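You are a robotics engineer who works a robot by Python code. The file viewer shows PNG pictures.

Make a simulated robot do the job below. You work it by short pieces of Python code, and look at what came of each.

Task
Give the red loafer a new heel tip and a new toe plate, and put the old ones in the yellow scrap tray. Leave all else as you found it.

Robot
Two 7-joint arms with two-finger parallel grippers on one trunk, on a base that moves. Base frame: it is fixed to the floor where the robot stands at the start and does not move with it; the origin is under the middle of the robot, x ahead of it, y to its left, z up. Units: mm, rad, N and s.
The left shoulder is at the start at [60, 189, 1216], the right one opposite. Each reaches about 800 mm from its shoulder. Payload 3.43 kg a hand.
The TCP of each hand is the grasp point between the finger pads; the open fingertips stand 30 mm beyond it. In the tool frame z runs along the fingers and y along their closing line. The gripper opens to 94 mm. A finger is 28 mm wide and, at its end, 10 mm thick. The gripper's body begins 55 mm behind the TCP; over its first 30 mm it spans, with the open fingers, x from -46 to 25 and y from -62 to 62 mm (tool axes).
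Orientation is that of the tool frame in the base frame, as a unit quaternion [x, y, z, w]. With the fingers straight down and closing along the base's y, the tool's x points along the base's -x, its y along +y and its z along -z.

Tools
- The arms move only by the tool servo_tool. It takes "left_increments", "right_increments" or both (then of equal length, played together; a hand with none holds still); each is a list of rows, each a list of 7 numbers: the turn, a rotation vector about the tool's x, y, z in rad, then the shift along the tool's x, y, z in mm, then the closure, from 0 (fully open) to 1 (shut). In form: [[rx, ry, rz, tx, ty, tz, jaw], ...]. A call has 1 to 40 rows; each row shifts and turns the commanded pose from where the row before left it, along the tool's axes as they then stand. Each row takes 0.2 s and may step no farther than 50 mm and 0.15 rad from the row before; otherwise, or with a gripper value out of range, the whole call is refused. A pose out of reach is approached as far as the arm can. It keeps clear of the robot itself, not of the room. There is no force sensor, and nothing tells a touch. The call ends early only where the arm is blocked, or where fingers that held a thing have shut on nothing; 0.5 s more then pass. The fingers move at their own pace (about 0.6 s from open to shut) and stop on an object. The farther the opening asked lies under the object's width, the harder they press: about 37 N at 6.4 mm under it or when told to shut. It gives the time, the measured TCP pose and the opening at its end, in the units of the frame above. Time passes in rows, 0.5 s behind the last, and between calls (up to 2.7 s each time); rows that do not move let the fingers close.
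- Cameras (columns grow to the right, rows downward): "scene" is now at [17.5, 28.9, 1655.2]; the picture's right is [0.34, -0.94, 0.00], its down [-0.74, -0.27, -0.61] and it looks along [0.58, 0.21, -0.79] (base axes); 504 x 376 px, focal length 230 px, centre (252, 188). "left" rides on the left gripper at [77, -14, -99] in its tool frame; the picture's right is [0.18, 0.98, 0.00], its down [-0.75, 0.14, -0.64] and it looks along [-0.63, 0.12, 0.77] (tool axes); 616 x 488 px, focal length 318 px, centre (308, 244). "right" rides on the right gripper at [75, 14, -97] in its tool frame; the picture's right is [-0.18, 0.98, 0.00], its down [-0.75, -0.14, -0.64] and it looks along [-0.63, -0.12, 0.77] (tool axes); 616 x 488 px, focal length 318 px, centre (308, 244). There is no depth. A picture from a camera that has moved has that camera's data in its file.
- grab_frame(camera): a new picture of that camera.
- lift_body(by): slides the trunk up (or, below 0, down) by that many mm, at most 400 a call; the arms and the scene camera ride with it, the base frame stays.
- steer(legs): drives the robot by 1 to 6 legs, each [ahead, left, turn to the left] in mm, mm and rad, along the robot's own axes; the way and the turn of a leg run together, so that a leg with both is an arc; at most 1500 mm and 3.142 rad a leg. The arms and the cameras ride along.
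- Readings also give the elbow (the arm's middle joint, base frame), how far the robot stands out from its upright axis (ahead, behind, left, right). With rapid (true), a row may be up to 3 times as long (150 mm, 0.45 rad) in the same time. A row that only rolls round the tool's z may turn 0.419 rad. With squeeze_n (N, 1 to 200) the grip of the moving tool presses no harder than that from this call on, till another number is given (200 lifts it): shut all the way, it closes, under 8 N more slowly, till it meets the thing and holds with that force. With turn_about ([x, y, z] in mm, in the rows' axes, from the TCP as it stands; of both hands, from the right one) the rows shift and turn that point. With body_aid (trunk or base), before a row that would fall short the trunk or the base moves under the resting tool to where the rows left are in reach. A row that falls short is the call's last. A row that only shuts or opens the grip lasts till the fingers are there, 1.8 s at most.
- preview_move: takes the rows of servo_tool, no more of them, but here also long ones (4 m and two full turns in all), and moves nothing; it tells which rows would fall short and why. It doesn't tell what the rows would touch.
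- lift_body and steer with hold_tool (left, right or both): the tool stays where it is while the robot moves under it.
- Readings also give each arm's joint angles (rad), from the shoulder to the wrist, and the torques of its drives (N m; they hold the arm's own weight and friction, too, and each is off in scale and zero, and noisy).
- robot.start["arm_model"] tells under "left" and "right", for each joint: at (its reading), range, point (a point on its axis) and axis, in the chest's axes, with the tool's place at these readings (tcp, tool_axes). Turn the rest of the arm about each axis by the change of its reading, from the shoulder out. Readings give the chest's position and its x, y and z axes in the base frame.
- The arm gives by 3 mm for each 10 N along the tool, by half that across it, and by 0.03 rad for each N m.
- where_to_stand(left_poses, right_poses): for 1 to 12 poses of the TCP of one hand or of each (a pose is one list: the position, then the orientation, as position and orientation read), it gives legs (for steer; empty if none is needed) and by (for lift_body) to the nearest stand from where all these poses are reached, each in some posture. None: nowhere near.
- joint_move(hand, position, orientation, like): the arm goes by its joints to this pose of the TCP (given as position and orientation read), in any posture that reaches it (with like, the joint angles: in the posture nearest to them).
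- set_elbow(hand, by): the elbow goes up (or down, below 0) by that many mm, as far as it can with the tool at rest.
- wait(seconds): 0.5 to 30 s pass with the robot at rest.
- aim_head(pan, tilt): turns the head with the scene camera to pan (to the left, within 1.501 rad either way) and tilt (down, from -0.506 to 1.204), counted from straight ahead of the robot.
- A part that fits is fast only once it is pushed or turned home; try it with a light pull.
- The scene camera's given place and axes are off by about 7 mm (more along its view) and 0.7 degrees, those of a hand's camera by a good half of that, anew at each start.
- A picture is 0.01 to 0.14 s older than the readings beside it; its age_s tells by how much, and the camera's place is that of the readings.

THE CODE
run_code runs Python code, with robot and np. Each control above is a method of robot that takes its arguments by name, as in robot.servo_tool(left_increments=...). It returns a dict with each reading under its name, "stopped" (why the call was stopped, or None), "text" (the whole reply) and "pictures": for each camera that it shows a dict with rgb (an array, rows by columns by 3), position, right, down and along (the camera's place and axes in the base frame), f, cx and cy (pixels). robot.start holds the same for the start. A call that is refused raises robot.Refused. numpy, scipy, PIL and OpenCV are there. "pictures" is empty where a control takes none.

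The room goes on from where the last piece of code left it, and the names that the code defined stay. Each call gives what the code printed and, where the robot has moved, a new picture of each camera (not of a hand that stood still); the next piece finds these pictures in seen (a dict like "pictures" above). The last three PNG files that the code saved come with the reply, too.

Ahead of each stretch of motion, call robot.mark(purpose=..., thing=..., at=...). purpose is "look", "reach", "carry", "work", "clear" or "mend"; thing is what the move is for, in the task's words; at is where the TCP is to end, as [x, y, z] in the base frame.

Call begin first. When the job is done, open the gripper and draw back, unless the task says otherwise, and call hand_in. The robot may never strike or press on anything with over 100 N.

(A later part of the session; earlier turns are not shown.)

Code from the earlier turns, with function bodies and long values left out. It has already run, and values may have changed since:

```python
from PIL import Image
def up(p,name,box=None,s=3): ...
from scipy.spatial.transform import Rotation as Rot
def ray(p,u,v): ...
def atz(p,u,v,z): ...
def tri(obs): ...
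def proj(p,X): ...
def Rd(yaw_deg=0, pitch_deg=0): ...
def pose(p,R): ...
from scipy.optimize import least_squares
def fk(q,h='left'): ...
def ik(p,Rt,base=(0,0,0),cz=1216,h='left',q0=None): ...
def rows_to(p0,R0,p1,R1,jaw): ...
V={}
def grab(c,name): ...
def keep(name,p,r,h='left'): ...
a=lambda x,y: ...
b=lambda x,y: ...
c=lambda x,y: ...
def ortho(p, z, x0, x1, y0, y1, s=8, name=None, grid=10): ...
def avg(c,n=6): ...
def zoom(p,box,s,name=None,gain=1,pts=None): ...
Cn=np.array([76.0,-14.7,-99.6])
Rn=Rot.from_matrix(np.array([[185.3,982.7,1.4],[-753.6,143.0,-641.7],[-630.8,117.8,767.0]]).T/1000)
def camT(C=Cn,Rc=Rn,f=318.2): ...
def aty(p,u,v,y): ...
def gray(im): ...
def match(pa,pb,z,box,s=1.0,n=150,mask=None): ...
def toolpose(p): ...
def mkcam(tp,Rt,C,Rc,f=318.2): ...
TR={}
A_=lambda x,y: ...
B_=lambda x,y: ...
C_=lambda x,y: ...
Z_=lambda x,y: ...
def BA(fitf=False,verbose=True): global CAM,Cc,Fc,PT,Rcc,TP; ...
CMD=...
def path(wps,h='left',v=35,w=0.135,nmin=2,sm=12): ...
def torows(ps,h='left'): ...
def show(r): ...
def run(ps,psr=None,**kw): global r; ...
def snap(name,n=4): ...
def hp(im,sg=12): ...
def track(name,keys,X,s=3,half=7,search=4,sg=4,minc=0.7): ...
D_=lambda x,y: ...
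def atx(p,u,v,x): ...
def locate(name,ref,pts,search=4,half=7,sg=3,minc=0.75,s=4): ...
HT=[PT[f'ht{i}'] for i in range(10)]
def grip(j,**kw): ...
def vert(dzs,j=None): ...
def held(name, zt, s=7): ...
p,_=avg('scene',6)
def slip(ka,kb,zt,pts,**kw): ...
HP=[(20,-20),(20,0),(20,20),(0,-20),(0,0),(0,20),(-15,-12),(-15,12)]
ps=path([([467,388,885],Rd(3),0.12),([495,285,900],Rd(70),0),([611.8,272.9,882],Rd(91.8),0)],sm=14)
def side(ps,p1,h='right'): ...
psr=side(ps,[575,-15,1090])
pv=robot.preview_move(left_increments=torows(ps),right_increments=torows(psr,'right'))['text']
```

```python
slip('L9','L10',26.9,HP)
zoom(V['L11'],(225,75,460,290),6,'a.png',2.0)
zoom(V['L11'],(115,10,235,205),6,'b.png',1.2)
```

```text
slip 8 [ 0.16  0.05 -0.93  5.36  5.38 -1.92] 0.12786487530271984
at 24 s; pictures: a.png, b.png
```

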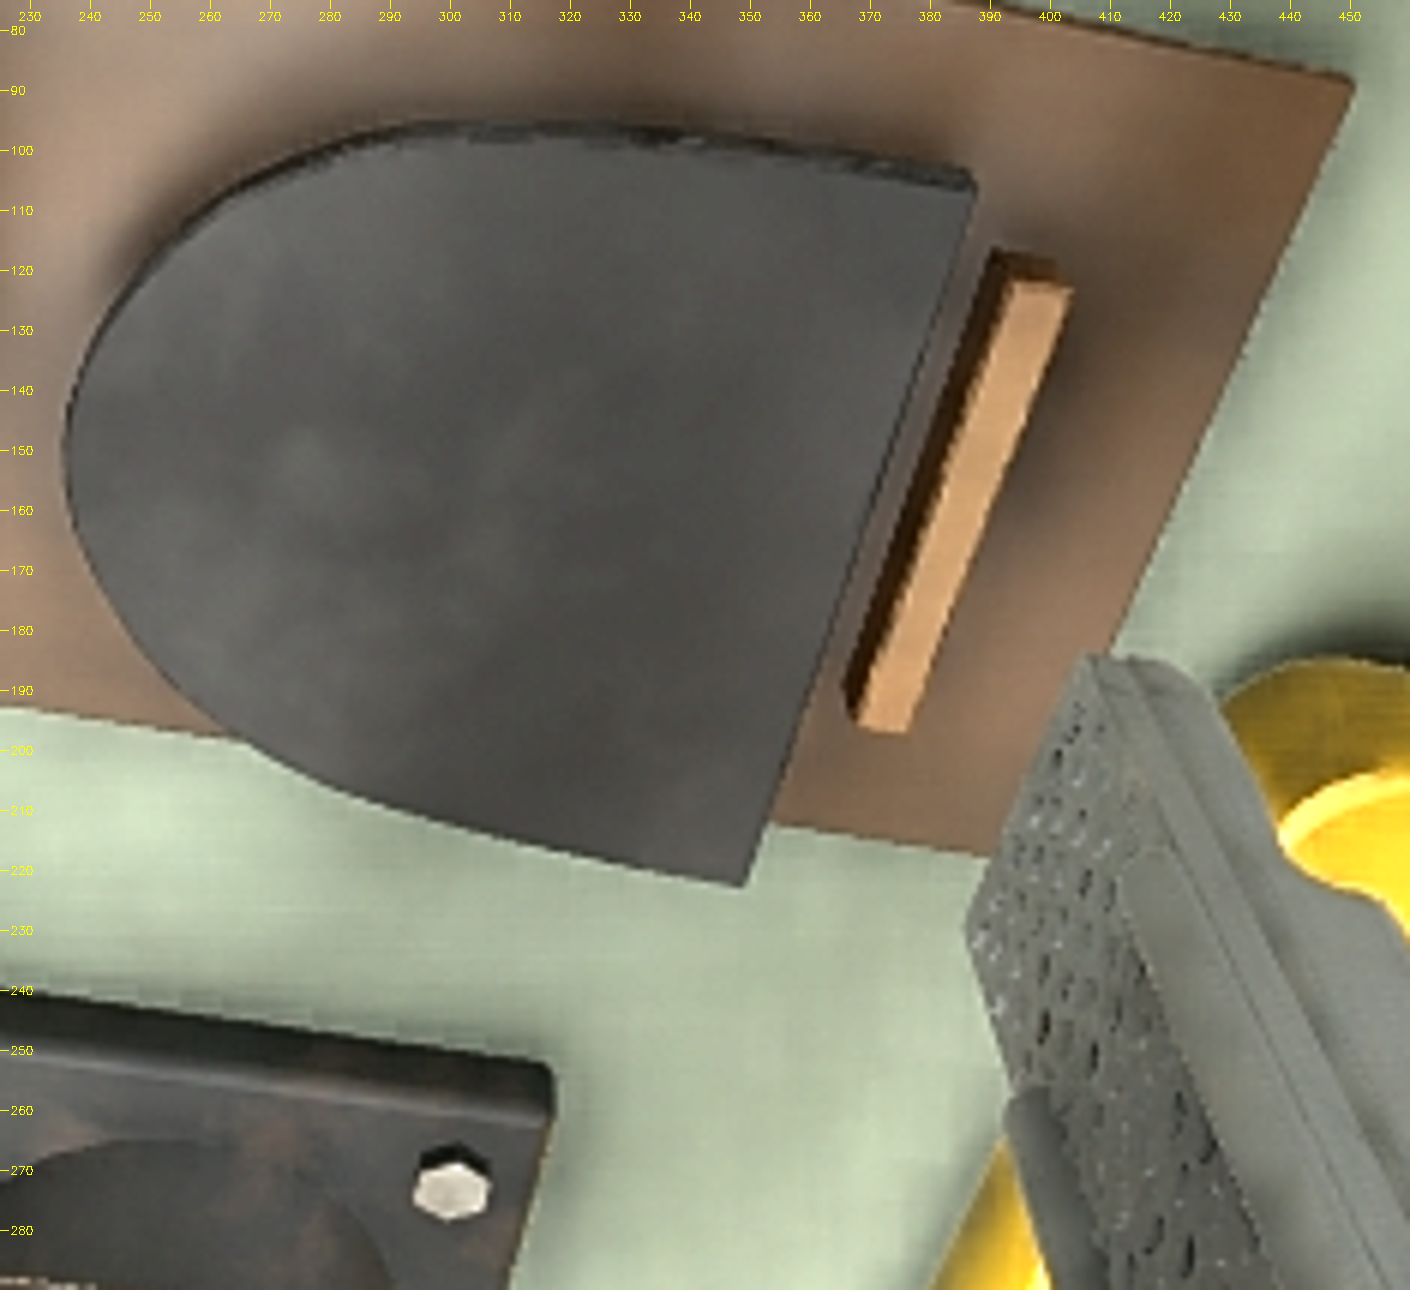

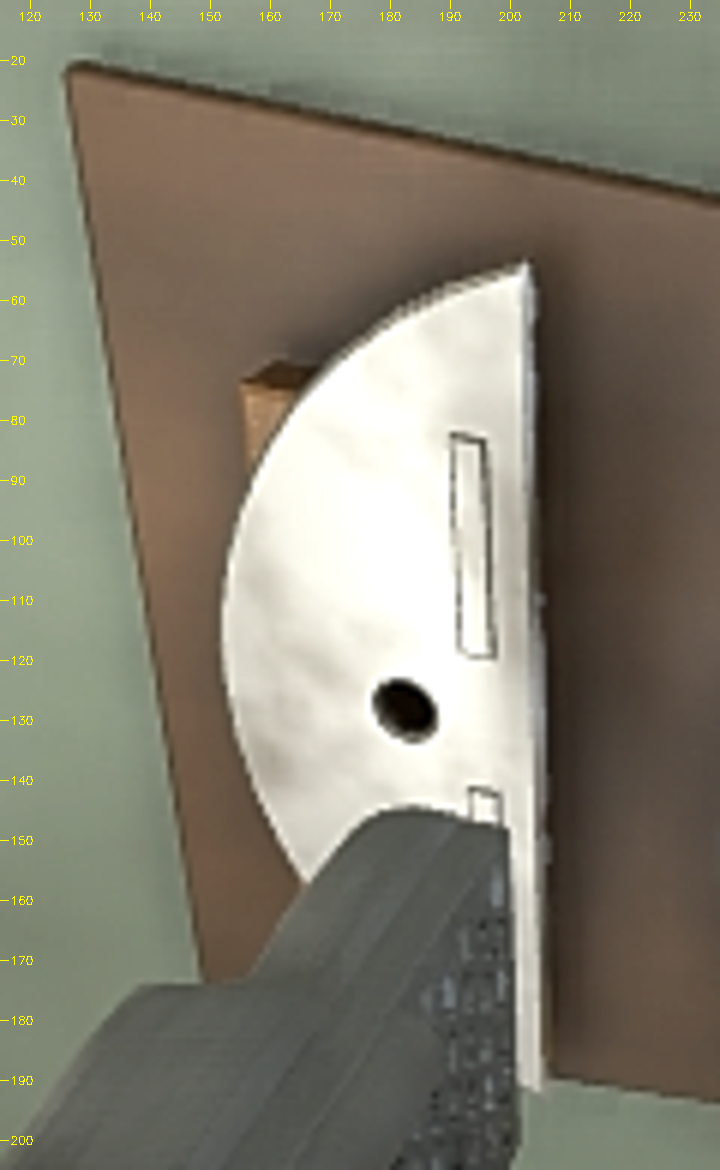

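```python
E_=lambda x,y:('L11',225+x/6,75+y/6)
F_=lambda x,y:('L11',115+x/6,10+y/6)
TR['bolt_r'].append(E_(451,1191));TR['nh_r'].append(E_(979,191));TR['nh_l'].append(E_(746,887));TR['mat_nr'].append(E_(1357,87))
TR['mat_fr'].append(F_(66,71));TR['hole'].append(F_(405,710));TR['nt_r'].append(F_(522,271))
TR['nh_r'].append(('L8',32,285.8));TR['mat_nr'].append(('L8',9,227.8))
BA()
im=np.hstack([np.clip(ortho(CAM[k],814.3,550,715,220,320,7)*1.5,0,255).astype(np.uint8) for k in ('L3','L11')]);Image.fromarray(im).save('a.png')
print(TP['L11'][0],(TP['L11'][1]*CMD['left'][1].inv()).as_rotvec()*1000)
```

```text
mount [0.06 3.34 0.45 0.18 1.12 1.86 0.12 0.  ] sd [0.31 0.27 0.41 1.09 1.36 1.54 0.18 0.01] med px 0.03598045147521134 cost 66.9378176935848
{'L0': [0.0, -0.0, 0.2, -0.1, -0.1, 0.5], 'L1': [0.1, -0.2, -0.5, -0.9, 0.1, 0.6], 'L11': [0.1, 0.4, -0.2, 0.0, 0.2, -0.3], 'L2': [0.1, 0.3, 0.8, -0.2, -0.9, -0.0], 'L3': [0.2, -0.4, -0.6, 0.4, 0.5, -0.3], 'L4': [-0.0, -0.2, 0.6, 0.2, -0.4, -0.4], 'L8': [-0.5, -0.0, -0.3, 0.2, 0.3, -0.3]}
bolt_r [594.83 363.03 812.9 ] 0.08
bolt_l [592.52 424.64 813.78] 0.16
mat_fl [702.02 313.52 801.97] 0.12
big [707.99 496.07 801.58] 0.23
hole [677.46 269.09 813.49] 0.23
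oh_r [632.97 358.91 971.12] 0.33
oh_l [628.02 432.39 970.62] 0.53
nh_r [575.88 234.94 815.93] 0.35
nh_l [573.48 308.36 815.33] 0.52
ht0 [615.25 374.74 971.64] 0.08
ht1 [615.19 394.7  971.82] 0.1
ht2 [613.25 414.75 971.88] 0.04
ht3 [600.3  373.72 971.59] 0.03
ht4 [600.27 393.74 971.72] 0.04
ht5 [598.25 412.75 971.86] 0.05
ht6 [585.31 377.73 971.56] 0.04
ht7 [585.26 392.74 971.67] 0.05
ht8 [584.3  407.77 971.75] 0.06
ht9 [571.3  391.71 971.67] 0.12
nt_r [667.79 232.36 813.31] 0.51
mat_fr [705.12 228.63 801.9 ] 0.16
mat_nr [542.13 223.08 801.24] 0.38
ot_r [797.   358.07 969.64] 0.2
[612.17 270.74 883.09] [ 1.09  0.71 -0.96]
at 24 s; pictures: a.png
```

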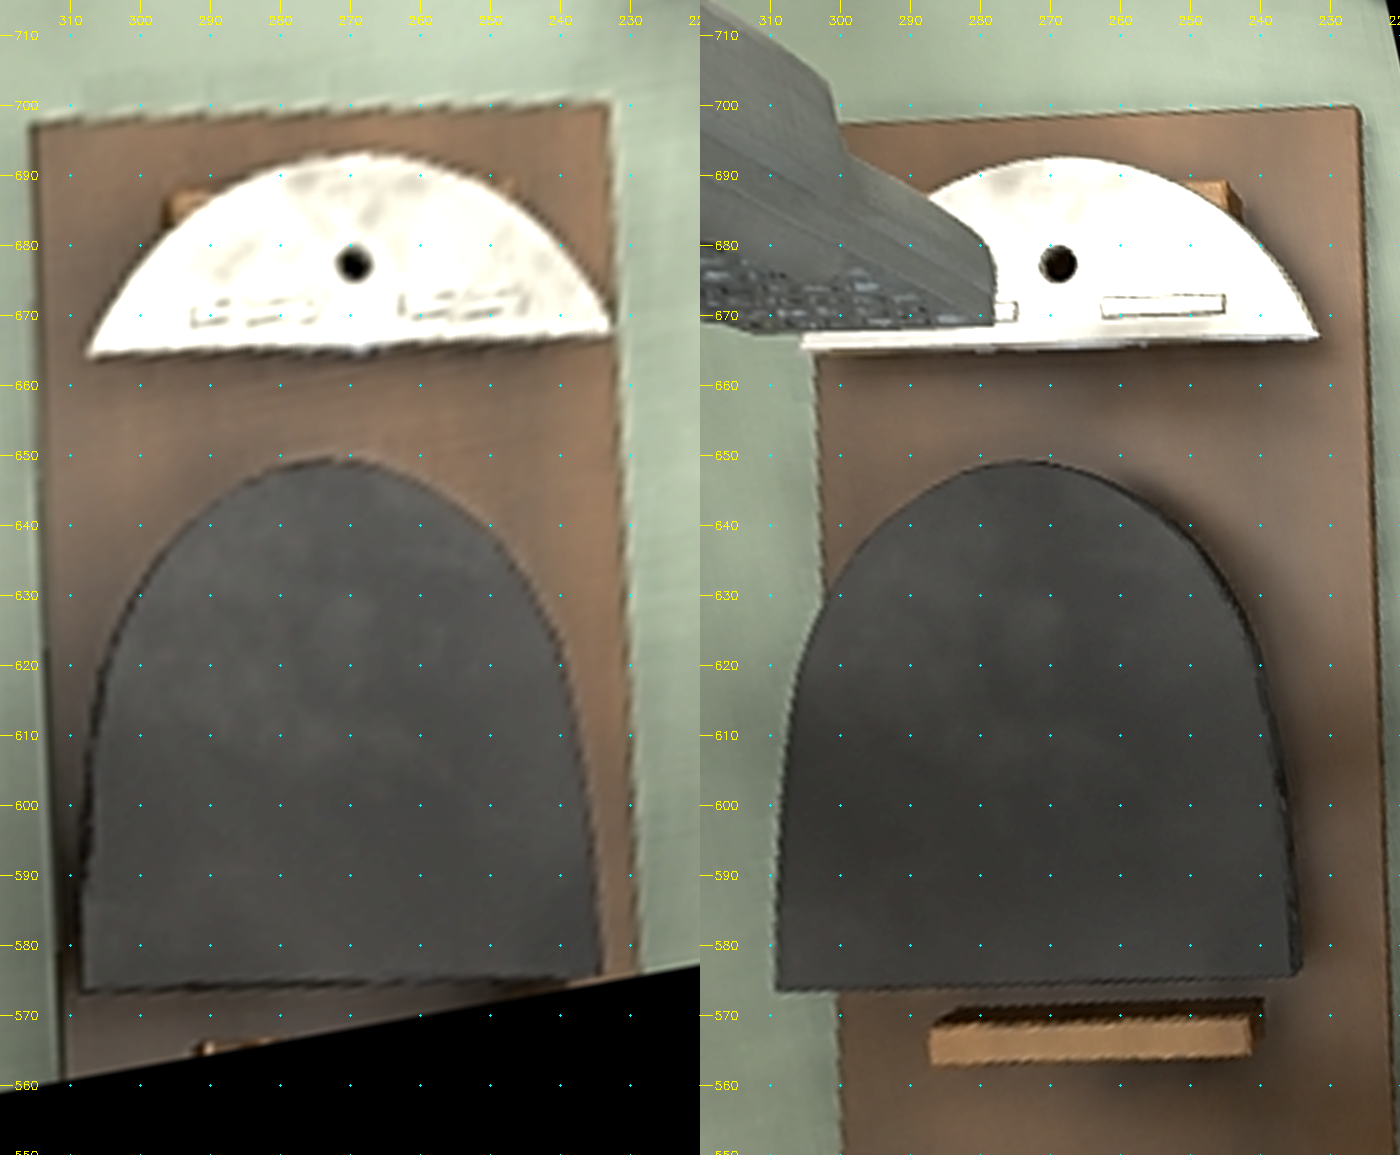

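```python
robot.mark(purpose="reach",thing="new heel tip",at=[611.8,272.8,841])
run(path([([611.7,274.2,856],Rd(91.9),0.148),([611.7,274.4,840.4],Rd(91.9),0.148)],v=10,sm=0));snap('L12')
zoom(V['L12'],(90,20,490,330),3,'a.png',1.8)
MP=[[542.13,223.08,801.5],[705.12,228.63,801.7],[671,254,813.4],[594.83,363.03,812.9],[566,241,809.6]]
locate('L12','L11',[PT['mat_nr'],PT['mat_fr'],PT['nt_r'],PT['bolt_r'],PT['nh_r'],PT['nh_l']],half=4,search=3,minc=.6)
```

```text
t 25.0 stopped None pos [611.3, 274.7, 843.5] cmd [611.7 274.4 840.4] roterr [-0.09  5.66 -4.87] open 79.7
  q [0.058, 1.1, 0.759, 1.295, 0.134, -0.007, 1.414] tq [1.0, -12.45, -3.62, 0.22, 0.09, -0.07, -0.05] chest [237.2, 68.3, 1325.0]
L12 5 tcp [612.3  272.98 842.54] corr [ 0.39 -1.57 -0.09 -0.73 -2.61  0.31] rot vs cmd [-0.31  4.16 -3.8 ] px 2.0284954002032123
at 25 s; pictures: scene, left, a.png
```

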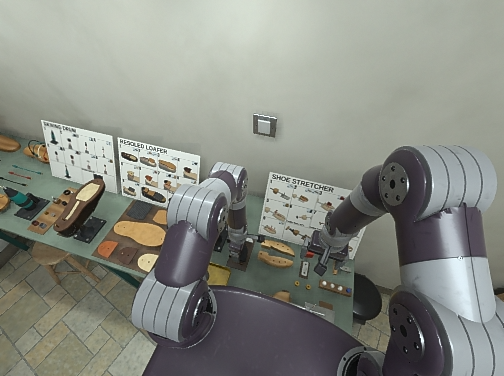

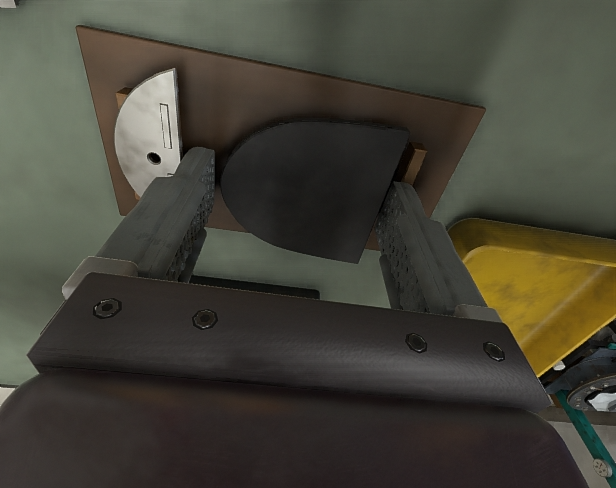

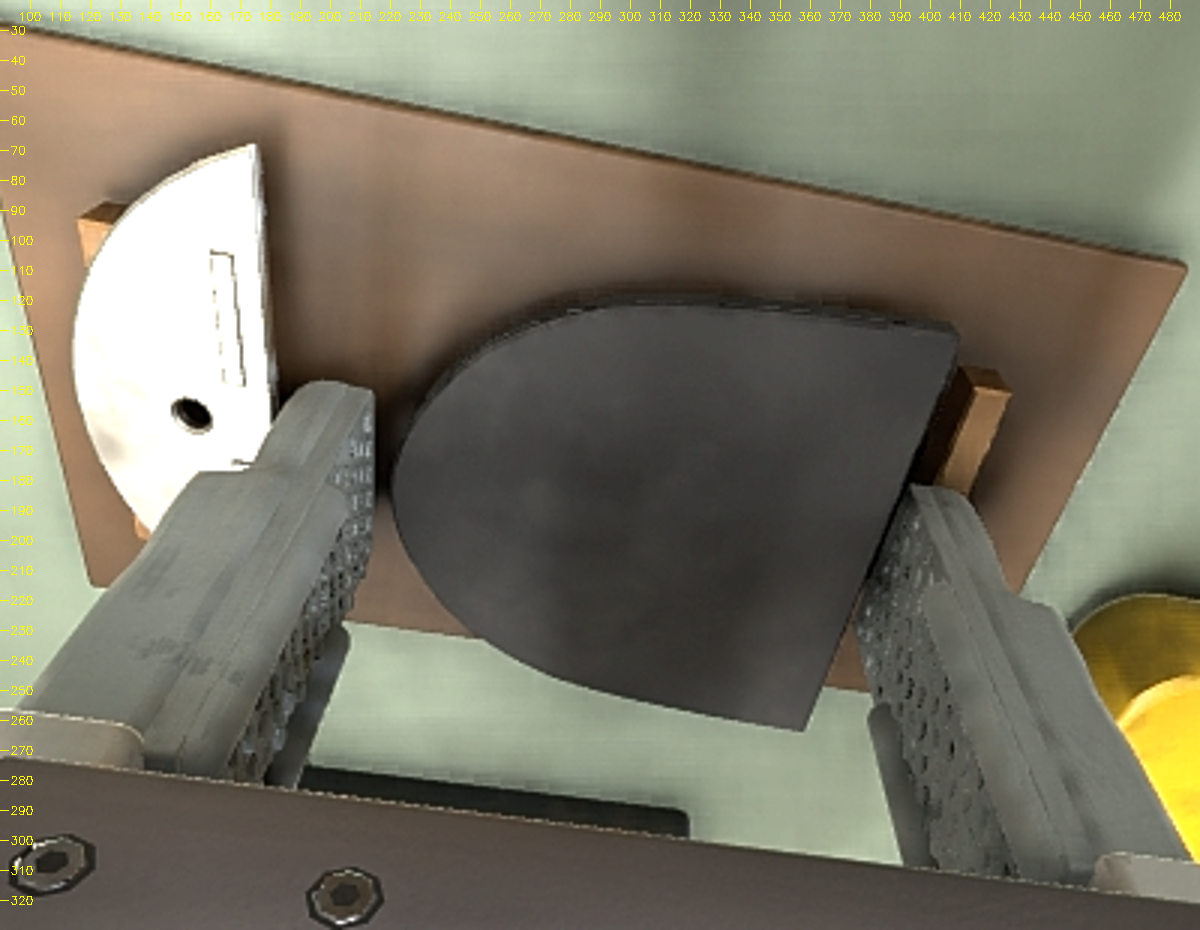

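```python
robot.mark(purpose="reach",thing="new heel tip",at=[611.8,272.8,841])
ps=vert([-1.0]);ps+=[(ps[0][0],ps[0][1],1.0)]
run(ps);snap('L13')
Image.fromarray(np.clip(np.hstack([held('L7',26.9)[1]*1.3,held('L13',26.0)[1]*2.0]),0,255).astype(np.uint8)).save('a.png')
```

```text
t 26.3 stopped None pos [607.8, 274.9, 842.2] cmd [611.7 274.4 839.4] roterr [-1.58  9.88 -4.87] open 73.9
  q [0.058, 1.082, 0.798, 1.267, 0.127, 0.005, 1.419] tq [-0.13, -13.59, -4.25, -2.0, 0.09, -0.61, 0.07] chest [237.2, 69.2, 1326.1]
at 26 s; pictures: scene, left, a.png
```

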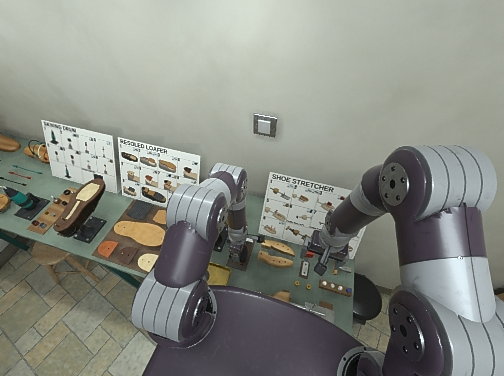

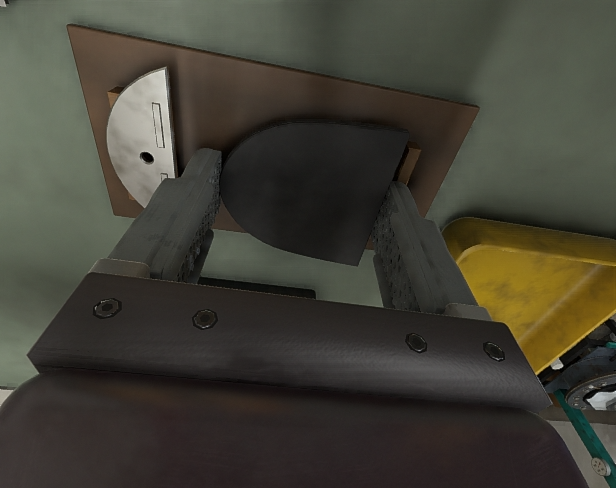

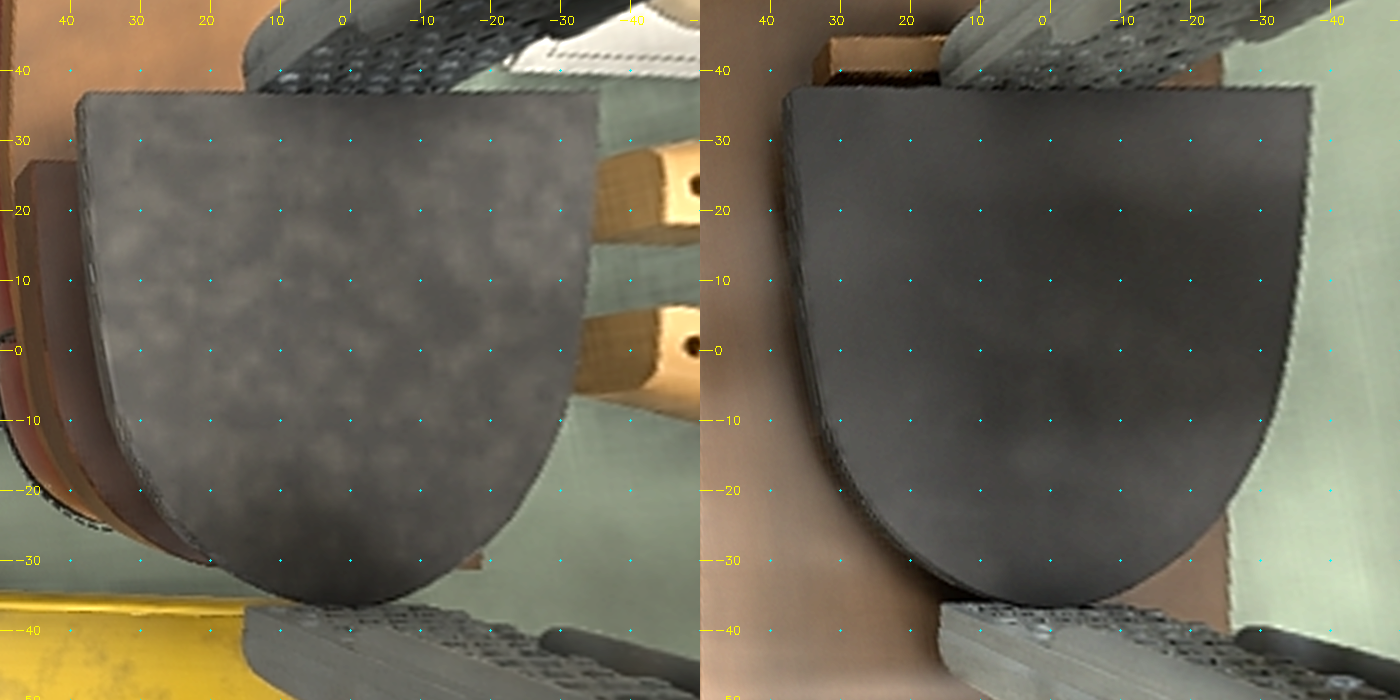

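```python
ps=path([([611,274,930],Rd(90),1),([596,290,1030],Rd(0),1),([594.3,394.0,1035],Rd(-80),1),([594.3,394.3,1022],Rd(-86.3),1)],sm=25)
pv=robot.preview_move(left_increments=torows(ps))['text'];print(len(ps),pv)
if pv.startswith('every'):
    robot.mark(purpose="carry",thing="new heel tip to the red loafer's heel",at=[593.4,393.7,998])
    run(ps);snap('L14')
    Image.fromarray(np.clip(np.hstack([held('L7',26.9)[1]*1.3,held('L14',26.0)[1]*1.5]),0,255).astype(np.uint8)).save('a.png')
```

```text
28 every row is in reach
t 32.3 stopped None pos [593.0, 394.6, 1023.1] cmd [ 594.3  394.3 1022. ] roterr [2.83 0.09 3.29] open 73.9
  q [0.436, 0.452, 0.815, 1.648, -0.007, 0.223, -1.929] tq [1.05, -12.19, -6.15, -2.57, 0.08, -0.11, 0.03] chest [237.9, 69.4, 1328.3]
at 32 s; pictures: scene, left, a.png
```

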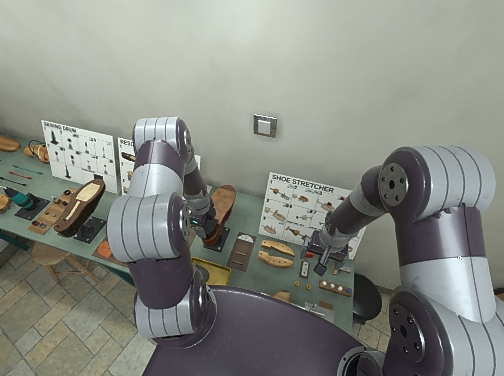

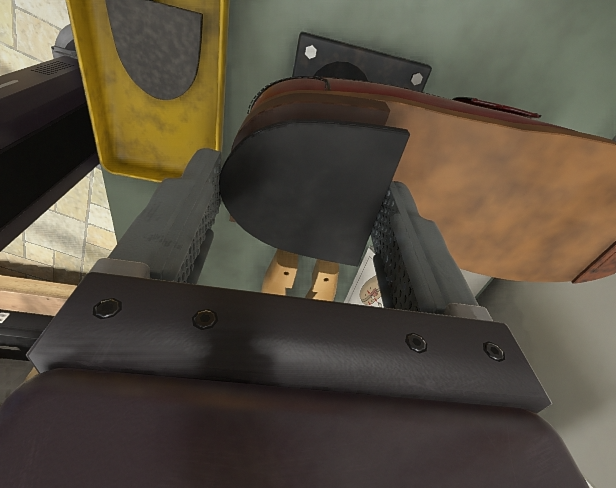

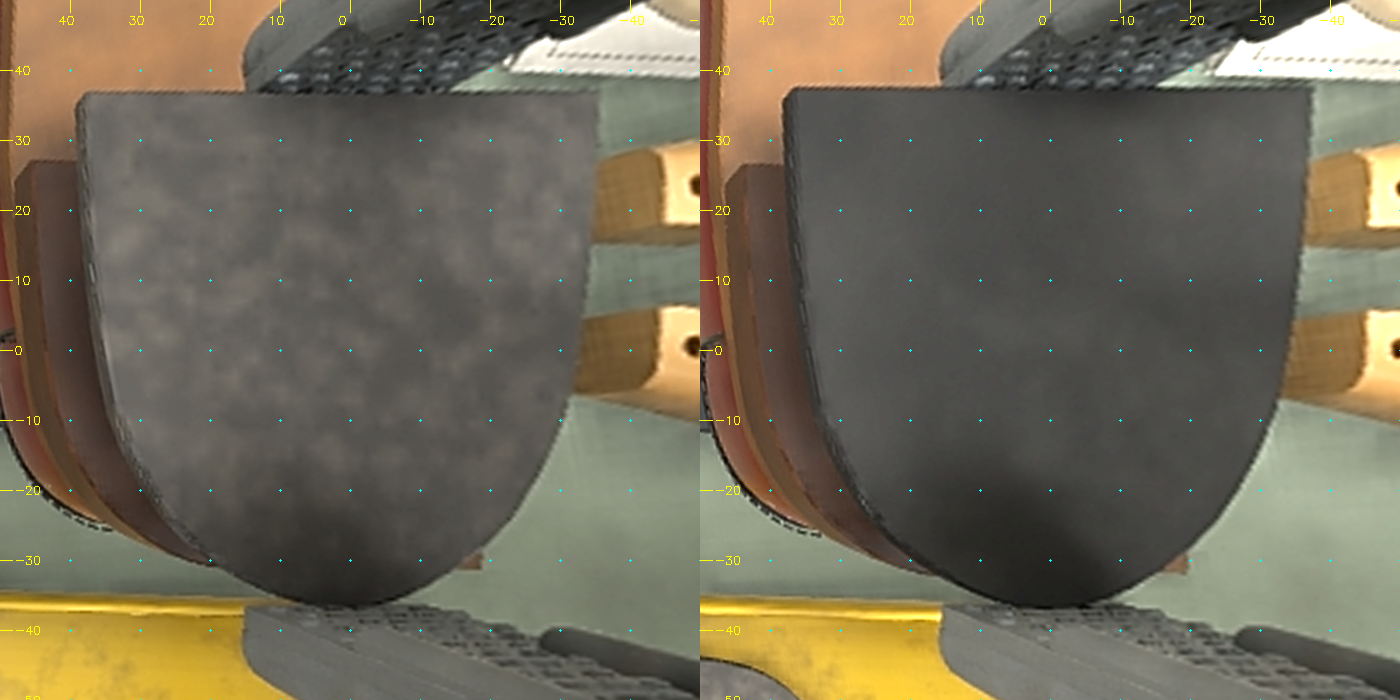

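```python
SO=[]
for x,y in [(650,385),(650,410),(668,385),(668,412),(688,380),(688,398),(688,418),(710,378),(710,400),(710,422),(732,375),(732,400),(732,425),(755,375),(755,400),(755,425),(775,380),(775,402)]:
    z=953+(x-640)*0.09
    for it in range(2):
        cs=track('_t',['L4','L3','L6'] if x<735 else ['L4','L3'],[x,y,z],s=3,half=9,search=5,sg=4,minc=.7);o=TR.pop('_t',None)
        if not o:break
        X,e=tri([(CAM[k],u,v) for k,u,v in o]);z=X[2]
    if o:
        print(X,e,cs)
        if max(e)<.6 and any(k=='L3' for k,_,_ in o): TR[f'so{len(SO)}']=o;SO.append(X)
for i in range(10):
    track('_t',['L4','L5','L6'],PT[f'ht{i}'],sg=3);TR[f'ht{i}']+=TR.pop('_t')[1:]
BA(verbose=False);print(Cc-Cn,(Rn.inv()*Rcc).as_rotvec()*1000)
SO=[PT[f'so{i}'] for i in range(len(SO))];HT=[PT[f'ht{i}'] for i in range(10)];print(np.mean(HT,0));print('L6',TP['L6'][0],(TP['L6'][1]*Rd(-86.3).inv()).as_rotvec()*1000)
ob=locate('L7','L6',[X for X in SO if X[0]<735]+[PT['bolt_l']],half=9,sg=4)
ob=locate('L14','L6',[X for X in SO if X[0]<735]+[PT['bolt_l']],half=9,sg=4)
```

```text
Traceback (most recent call last):
  File "code34", line 6, in <module>
    cs=track('_t',['L4','L3','L6'] if x<735 else ['L4','L3'],[x,y,z],s=3,half=9,search=5,sg=4,minc=.7);o=TR.pop('_t',None)
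  File "code19", line 10, in track
    c=cv2.matchTemplate(f(k),t,cv2.TM_CCOEFF_NORMED);i,j=np.unravel_index(c.argmax(),c.shape);cs.append(round(float(c.max()),2))
                        ~^^^
  File "code19", line 7, in <lambda>
    f=lambda k:(lambda g:g-cv2.GaussianBlur(g,(0,0),sg*s))(gray(ortho(CAM[k],X[2],X[0]-H,X[0]+H+1e-6,X[1]-H,X[1]+H+1e-6,s,grid=0)).astype(np.float32))
                                                                      ~~~^^^
KeyError: 'L6'
at 32 s; pictures: none, as the robot has not moved
```

```python
def fill():
    for k in V:
        if k[0]=='L' and k not in CAM:
            TP[k]=toolpose(V[k]);CAM[k]=dict(mkcam(*TP[k],Cc,Rcc,Fc),rgb=V[k]['rgb'])
fill();HT=[PT[f'ht{i}'] for i in range(10)]
locate('L5','L4',HT);locate('L6','L4',HT)
SO=[]
for x,y in [(650,385),(650,410),(668,385),(668,412),(688,380),(688,398),(688,418),(710,378),(710,400),(710,422),(732,375),(732,400),(732,425),(755,375),(755,400),(755,425),(775,380),(775,402)]:
    z=953+(x-640)*0.09
    for it in range(2):
        cs=track('_t',['L4','L3','L6'] if x<735 else ['L4','L3'],[x,y,z],s=3,half=9,search=5,sg=4,minc=.7);o=TR.pop('_t',None)
        if not o:break
        X,e=tri([(CAM[k],u,v) for k,u,v in o]);z=X[2]
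    if o:
        print(X,e,cs)
        if max(e)<.6 and any(k=='L3' for k,_,_ in o): TR[f'so{len(SO)}']=o;SO.append(X)
for i in range(10):
    track('_t',['L4','L5','L6'],PT[f'ht{i}'],sg=3);TR[f'ht{i}']+=TR.pop('_t')[1:]
BA(verbose=False);fill();print(Cc-Cn,(Rn.inv()*Rcc).as_rotvec()*1000)
SO=[PT[f'so{i}'] for i in range(len(SO))];HT=[PT[f'ht{i}'] for i in range(10)];print(np.mean(HT,0));print('L6',TP['L6'][0],(TP['L6'][1]*Rd(-86.3).inv()).as_rotvec()*1000)
ob=locate('L7','L6',[X for X in SO if X[0]<735]+[PT['bolt_l']],half=9,sg=4)
ob=locate('L14','L6',[X for X in SO if X[0]<735]+[PT['bolt_l']],half=9,sg=4)
```

```text
L5 10 tcp [592.72 391.53 997.49] corr [-0.42 -0.29  1.    0.07 -0.04 -0.41] rot vs cmd [-5.33  1.    3.78] px 0.1252329374448493
L6 10 tcp [593.56 392.14 998.57] corr [ 0.3  -0.32  0.4   0.28 -0.11 -0.55] rot vs cmd [1.71 2.15 3.07] px 0.11528538726622628
[649.7 385.3 956.5] [0.1, 0.1] [0.76, 0.42]
[667.9 412.1 961.2] [0.1, 0.1, 0.0] [0.92, 0.91]
[687.5 398.5 965.6] [0.2, 0.2, 0.1] [0.87, 0.92]
[687.3 418.3 965.8] [0.1, 0.3, 0.3] [0.88, 0.92]
[710.2 377.9 967.3] [0.1, 0.2, 0.1] [0.78, 0.77]
[710.1 400.  967.6] [0.1, 0.2, 0.1] [0.93, 0.95]
[710.1 422.  967.6] [0.1, 0.3, 0.2] [0.94, 0.95]
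[732.1 375.  967.5] [0.1, 0.2, 0.1] [0.95, 0.95]
[732.1 400.  967.6] [0.1, 0.2, 0.1] [0.94, 0.95]
[732.1 425.  967.8] [0.1, 0.1] [0.93, 0.4]
[755.3 374.9 967.5] [0.2, 0.2] [0.95]
[755.4 400.  967.6] [0.2, 0.2] [0.96]
[755.4 425.  968. ] [0.2, 0.2] [0.94]
[775.4 380.  967.5] [0.2, 0.2] [0.93]
[775.1 402.  967.7] [0.2, 0.2] [0.95]
[-0.05  3.3   0.41] [0.88 1.51 2.04]
[596.96 393.48 971.23]
L6 [593.59 392.4  998.46] [1.65 1.9  3.28]
L7 9 tcp [ 593.27  392.48 1025.02] corr [-0.01 -0.58 -0.33  1.42 -0.84  1.4 ] rot vs cmd [2.1  1.23 4.13] px 0.9266133148381073
L14 9 tcp [ 594.17  394.13 1022.12] corr [-0.15 -0.97 -0.25  0.91 -0.85  0.97] rot vs cmd [ 3.08 -1.11  4.22] px 1.0459541065006306
at 32 s; pictures: none, as the robot has not moved
```

```python
robot.mark(purpose="carry",thing="new heel tip to the red loafer's heel",at=[593.5,393.1,996])
run(path([([593.8,393.6,1002.5],Rd(-86.3),1)],v=7));snap('L15')
SP=[X for X in SO if 660<X[0]<735 and not(X[0]>725 and X[1]>420)]
ob=locate('L15','L6',SP+[PT['bolt_l']],half=9,sg=4)
Image.fromarray(np.vstack([zoom(V[k],(205,75,425,200),6,None,1.7) for k in('L6','L15')])).save('a.png')
```

```text
t 34.2 stopped None pos [591.0, 392.8, 1004.0] cmd [ 593.8  393.6 1002.5] roterr [0.   0.   4.75] open 73.9
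  q [0.431, 0.504, 0.834, 1.616, -0.005, 0.185, -1.925] tq [0.33, -13.01, -5.61, -1.95, 0.15, 0.02, 0.01] chest [237.9, 69.6, 1328.3]
L15 9 tcp [ 592.91  392.31 1003.37] corr [ 0.24 -0.78 -0.32  1.14 -0.92  1.31] rot vs cmd [ 2.75 -1.45  6.86] px 1.0339784898913535
at 34 s; pictures: scene, left, a.png
```

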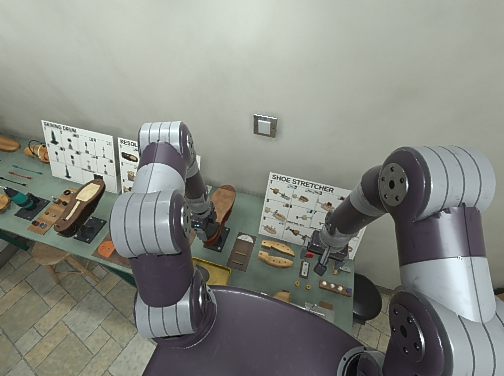

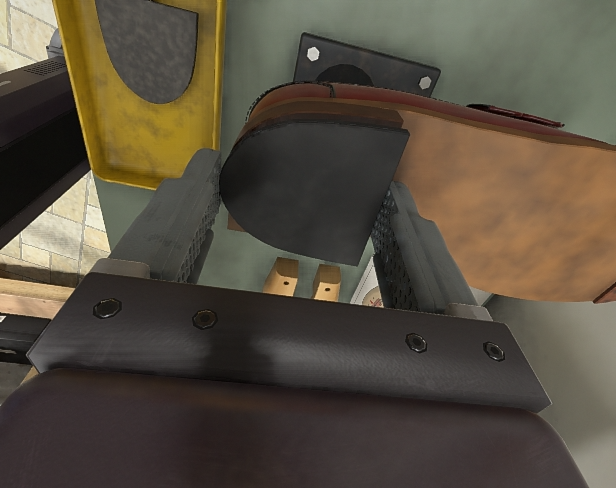

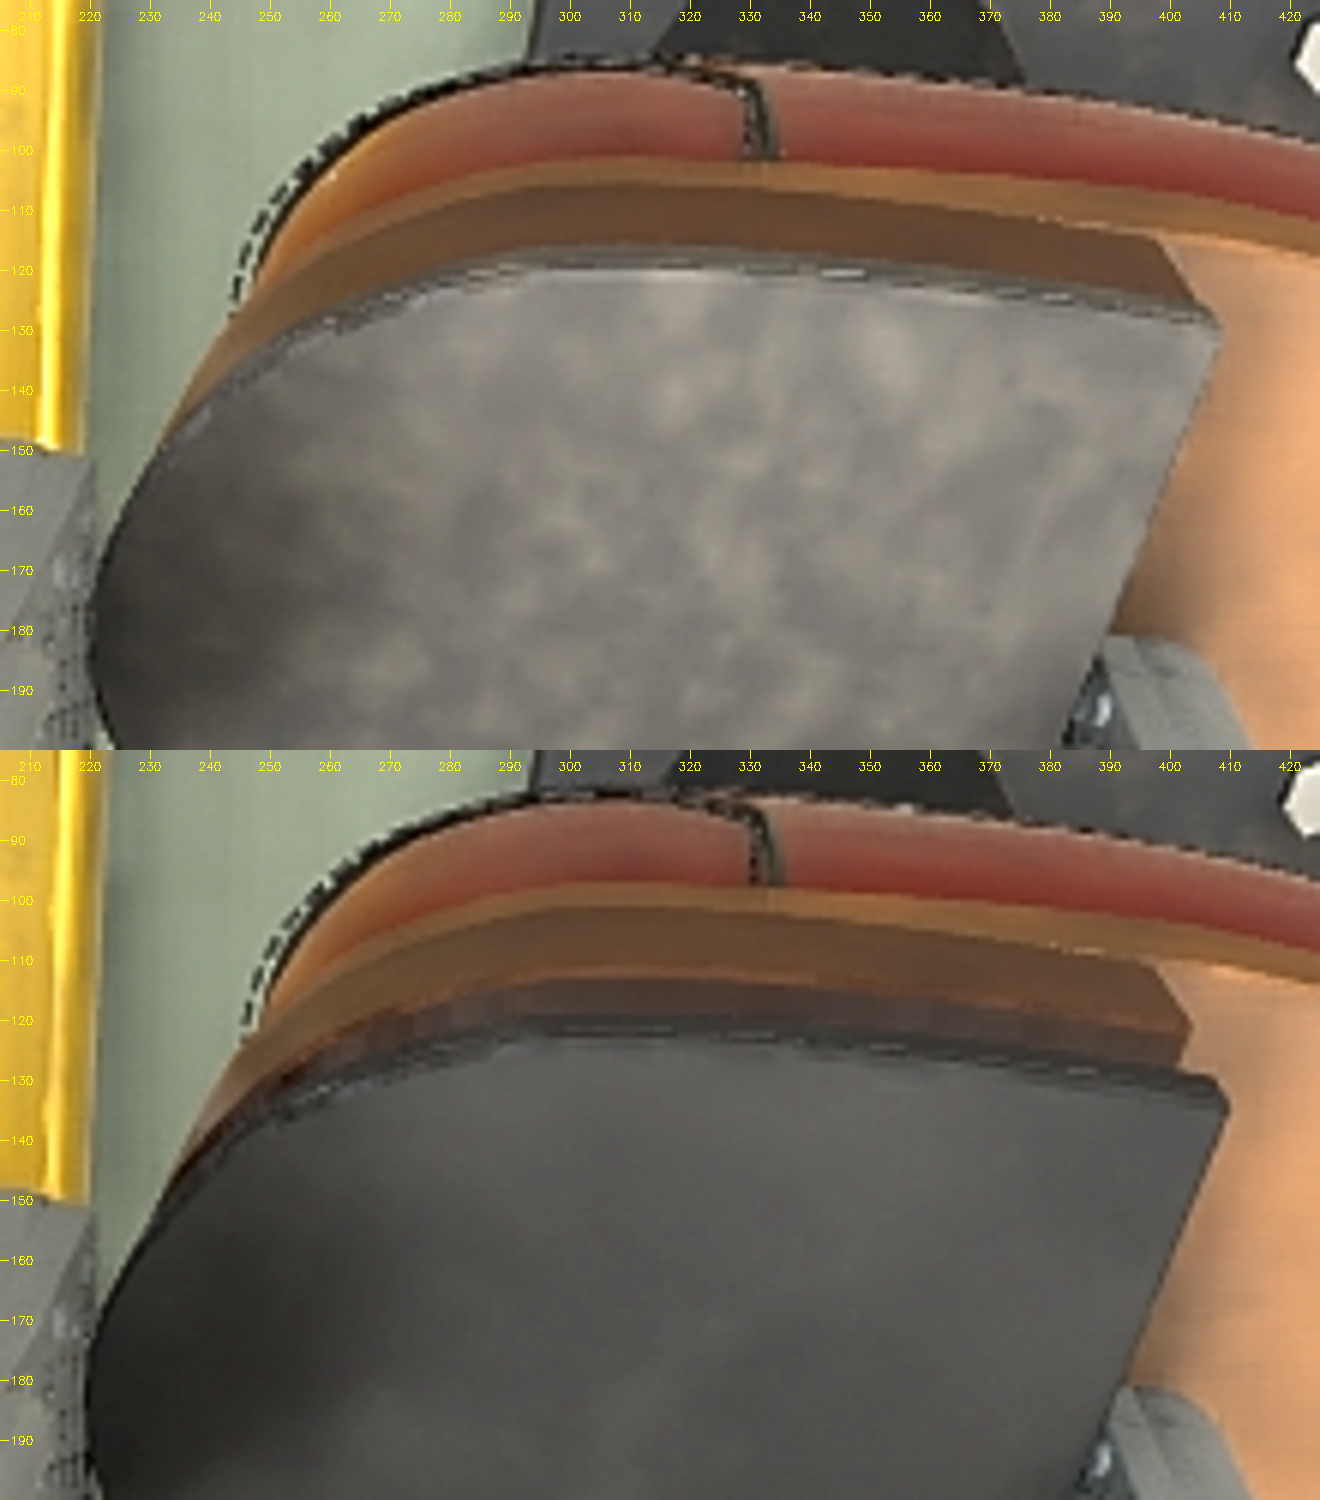

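```python
for X,u in ob:print(X,proj(CAM['L15'],X)-u)
def pnp(name,ob,sp=2,sr=6):
    t0,R0=toolpose(V[name])
    def res(x):
        c=mkcam(t0+x[:3],Rot.from_rotvec(x[3:]/1000)*R0,Cc,Rcc,Fc)
        return np.r_[np.concatenate([proj(c,X)-u for X,u in ob])/0.2,x[:3]/sp,x[3:]/sr]
    sl=least_squares(res,np.zeros(6),loss='soft_l1');x=sl.x
    print(name,t0+x[:3],(Rot.from_rotvec(x[3:]/1000)*R0*CMD['left'][1].inv()).as_rotvec()*1000,np.abs(sl.fun[:-6]).max()*.2)
pnp('L15',ob)
```

```text
[668.1  412.25 960.69] [-0.08  1.03]
[687.73 398.59 965.07] [0.02 0.12]
[687.55 418.4  965.28] [-0.77  0.05]
[710.42 378.04 966.96] [0.29 0.05]
[710.31 400.14 967.22] [-0.05  0.04]
[710.39 422.17 967.12] [-0.4  -0.21]
[732.33 375.14 967.19] [ 0.33 -0.04]
[732.29 400.18 967.2 ] [ 0.13 -0.18]
[592.57 424.83 813.19] [ 0.31 -0.3 ]
L15 [ 592.96  391.56 1003.1 ] [ 7.39 -2.93 11.54] 0.7424839026217853
at 34 s; pictures: none, as the robot has not moved
```

```python
c15=CAM['L15'];zb=TP['L15'][0][2]-31
A=ortho(c15,965.3,552,640,400,440,14);B=ortho(c15,zb,552,640,400,440,14);C=ortho(CAM['L6'],965.3,552,640,400,440,14)
Image.fromarray(np.clip(np.vstack([A,B,C])*1.8,0,255).astype(np.uint8)).save('a.png')
A=ortho(c15,zb+6,548,640,352,440,8);B=ortho(CAM['L6'],971.25,548,640,352,440,8)
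Image.fromarray(np.clip(np.hstack([A,B])*1.5,0,255).astype(np.uint8)).save('b.png')
```

```text
at 34 s; pictures: b.png
```

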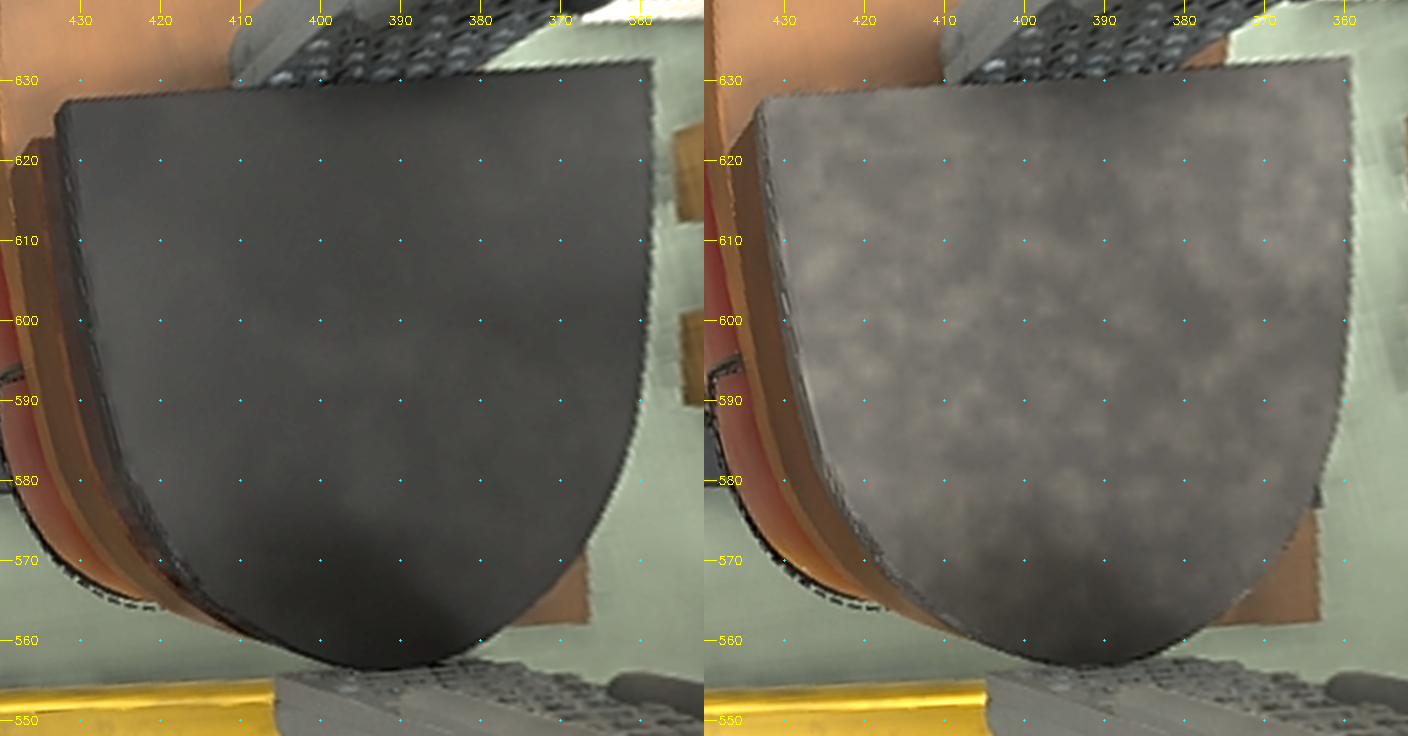

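```python
A=ortho(c15,965.3,552,640,405,440,13);B=ortho(c15,zb,552,640,405,440,13);C=ortho(CAM['L6'],965.3,552,640,405,440,13)
Image.fromarray(np.clip(np.hstack([A,B,C])*1.8,0,255).astype(np.uint8)).save('a.png')
```

```text
at 34 s; pictures: a.png
```

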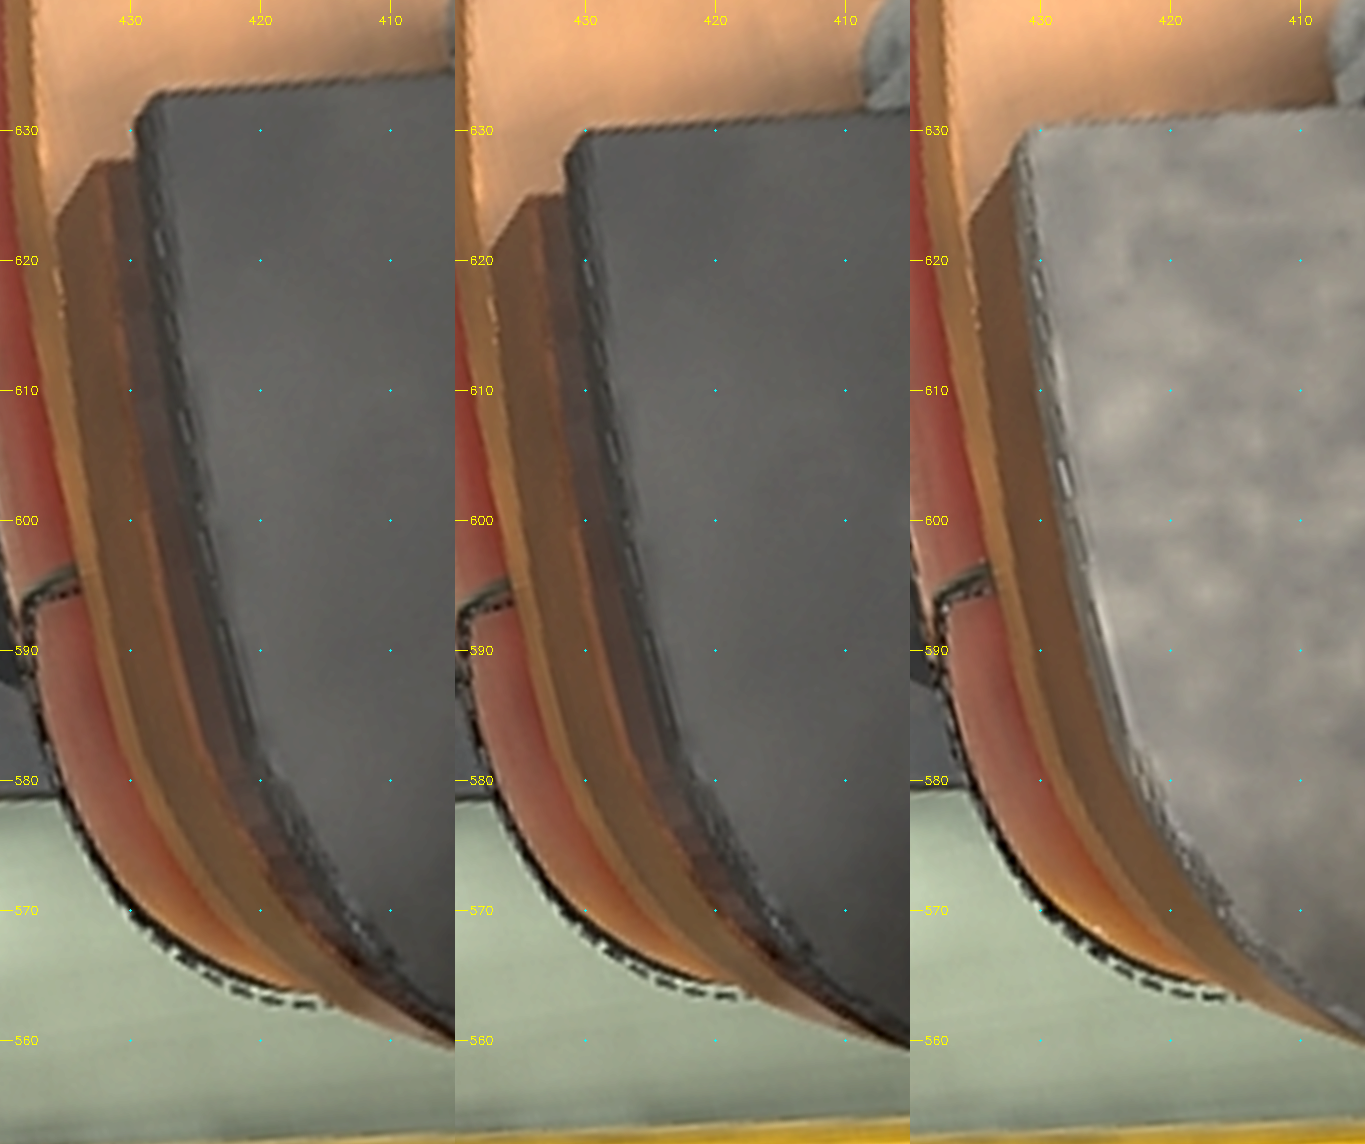

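```python
robot.mark(purpose="work",thing="new heel tip",at=[593.5,393.1,996])
Rr=Rd(-86.4)
run([(np.array([594.2,394.5,z]),Rr,1.0) for z in (1001.3,1000,998.5,997,995.5,994,992.5)]);snap('L16')
ob=locate('L16','L6',SP+[PT['bolt_l']],half=9,sg=4)
Image.fromarray(np.vstack([zoom(V[k],(205,75,425,200),6,None,1.7) for k in('L6','L16')])).save('a.png')
A=ortho(CAM['L16'],971.25,548,640,352,440,8);B=ortho(CAM['L6'],971.25,548,640,352,440,8)
Image.fromarray(np.clip(np.hstack([A,B])*1.5,0,255).astype(np.uint8)).save('b.png')
```

```text
t 35.7 stopped None pos [592.8, 393.5, 996.3] cmd [594.2 394.5 992.5] roterr [-0.18  5.65  5.03] open 73.9
  q [0.433, 0.534, 0.833, 1.593, -0.021, 0.187, -1.911] tq [0.38, -8.76, -3.93, -1.13, -0.07, -0.27, 0.04] chest [237.2, 68.1, 1326.7]
L16 9 tcp [593.77 393.32 996.97] corr [-0.49 -0.89  0.42  1.63 -1.33  3.49] rot vs cmd [3.16 3.61 8.46] px 0.9006094541400955
at 36 s; pictures: scene, left, a.png, b.png
```

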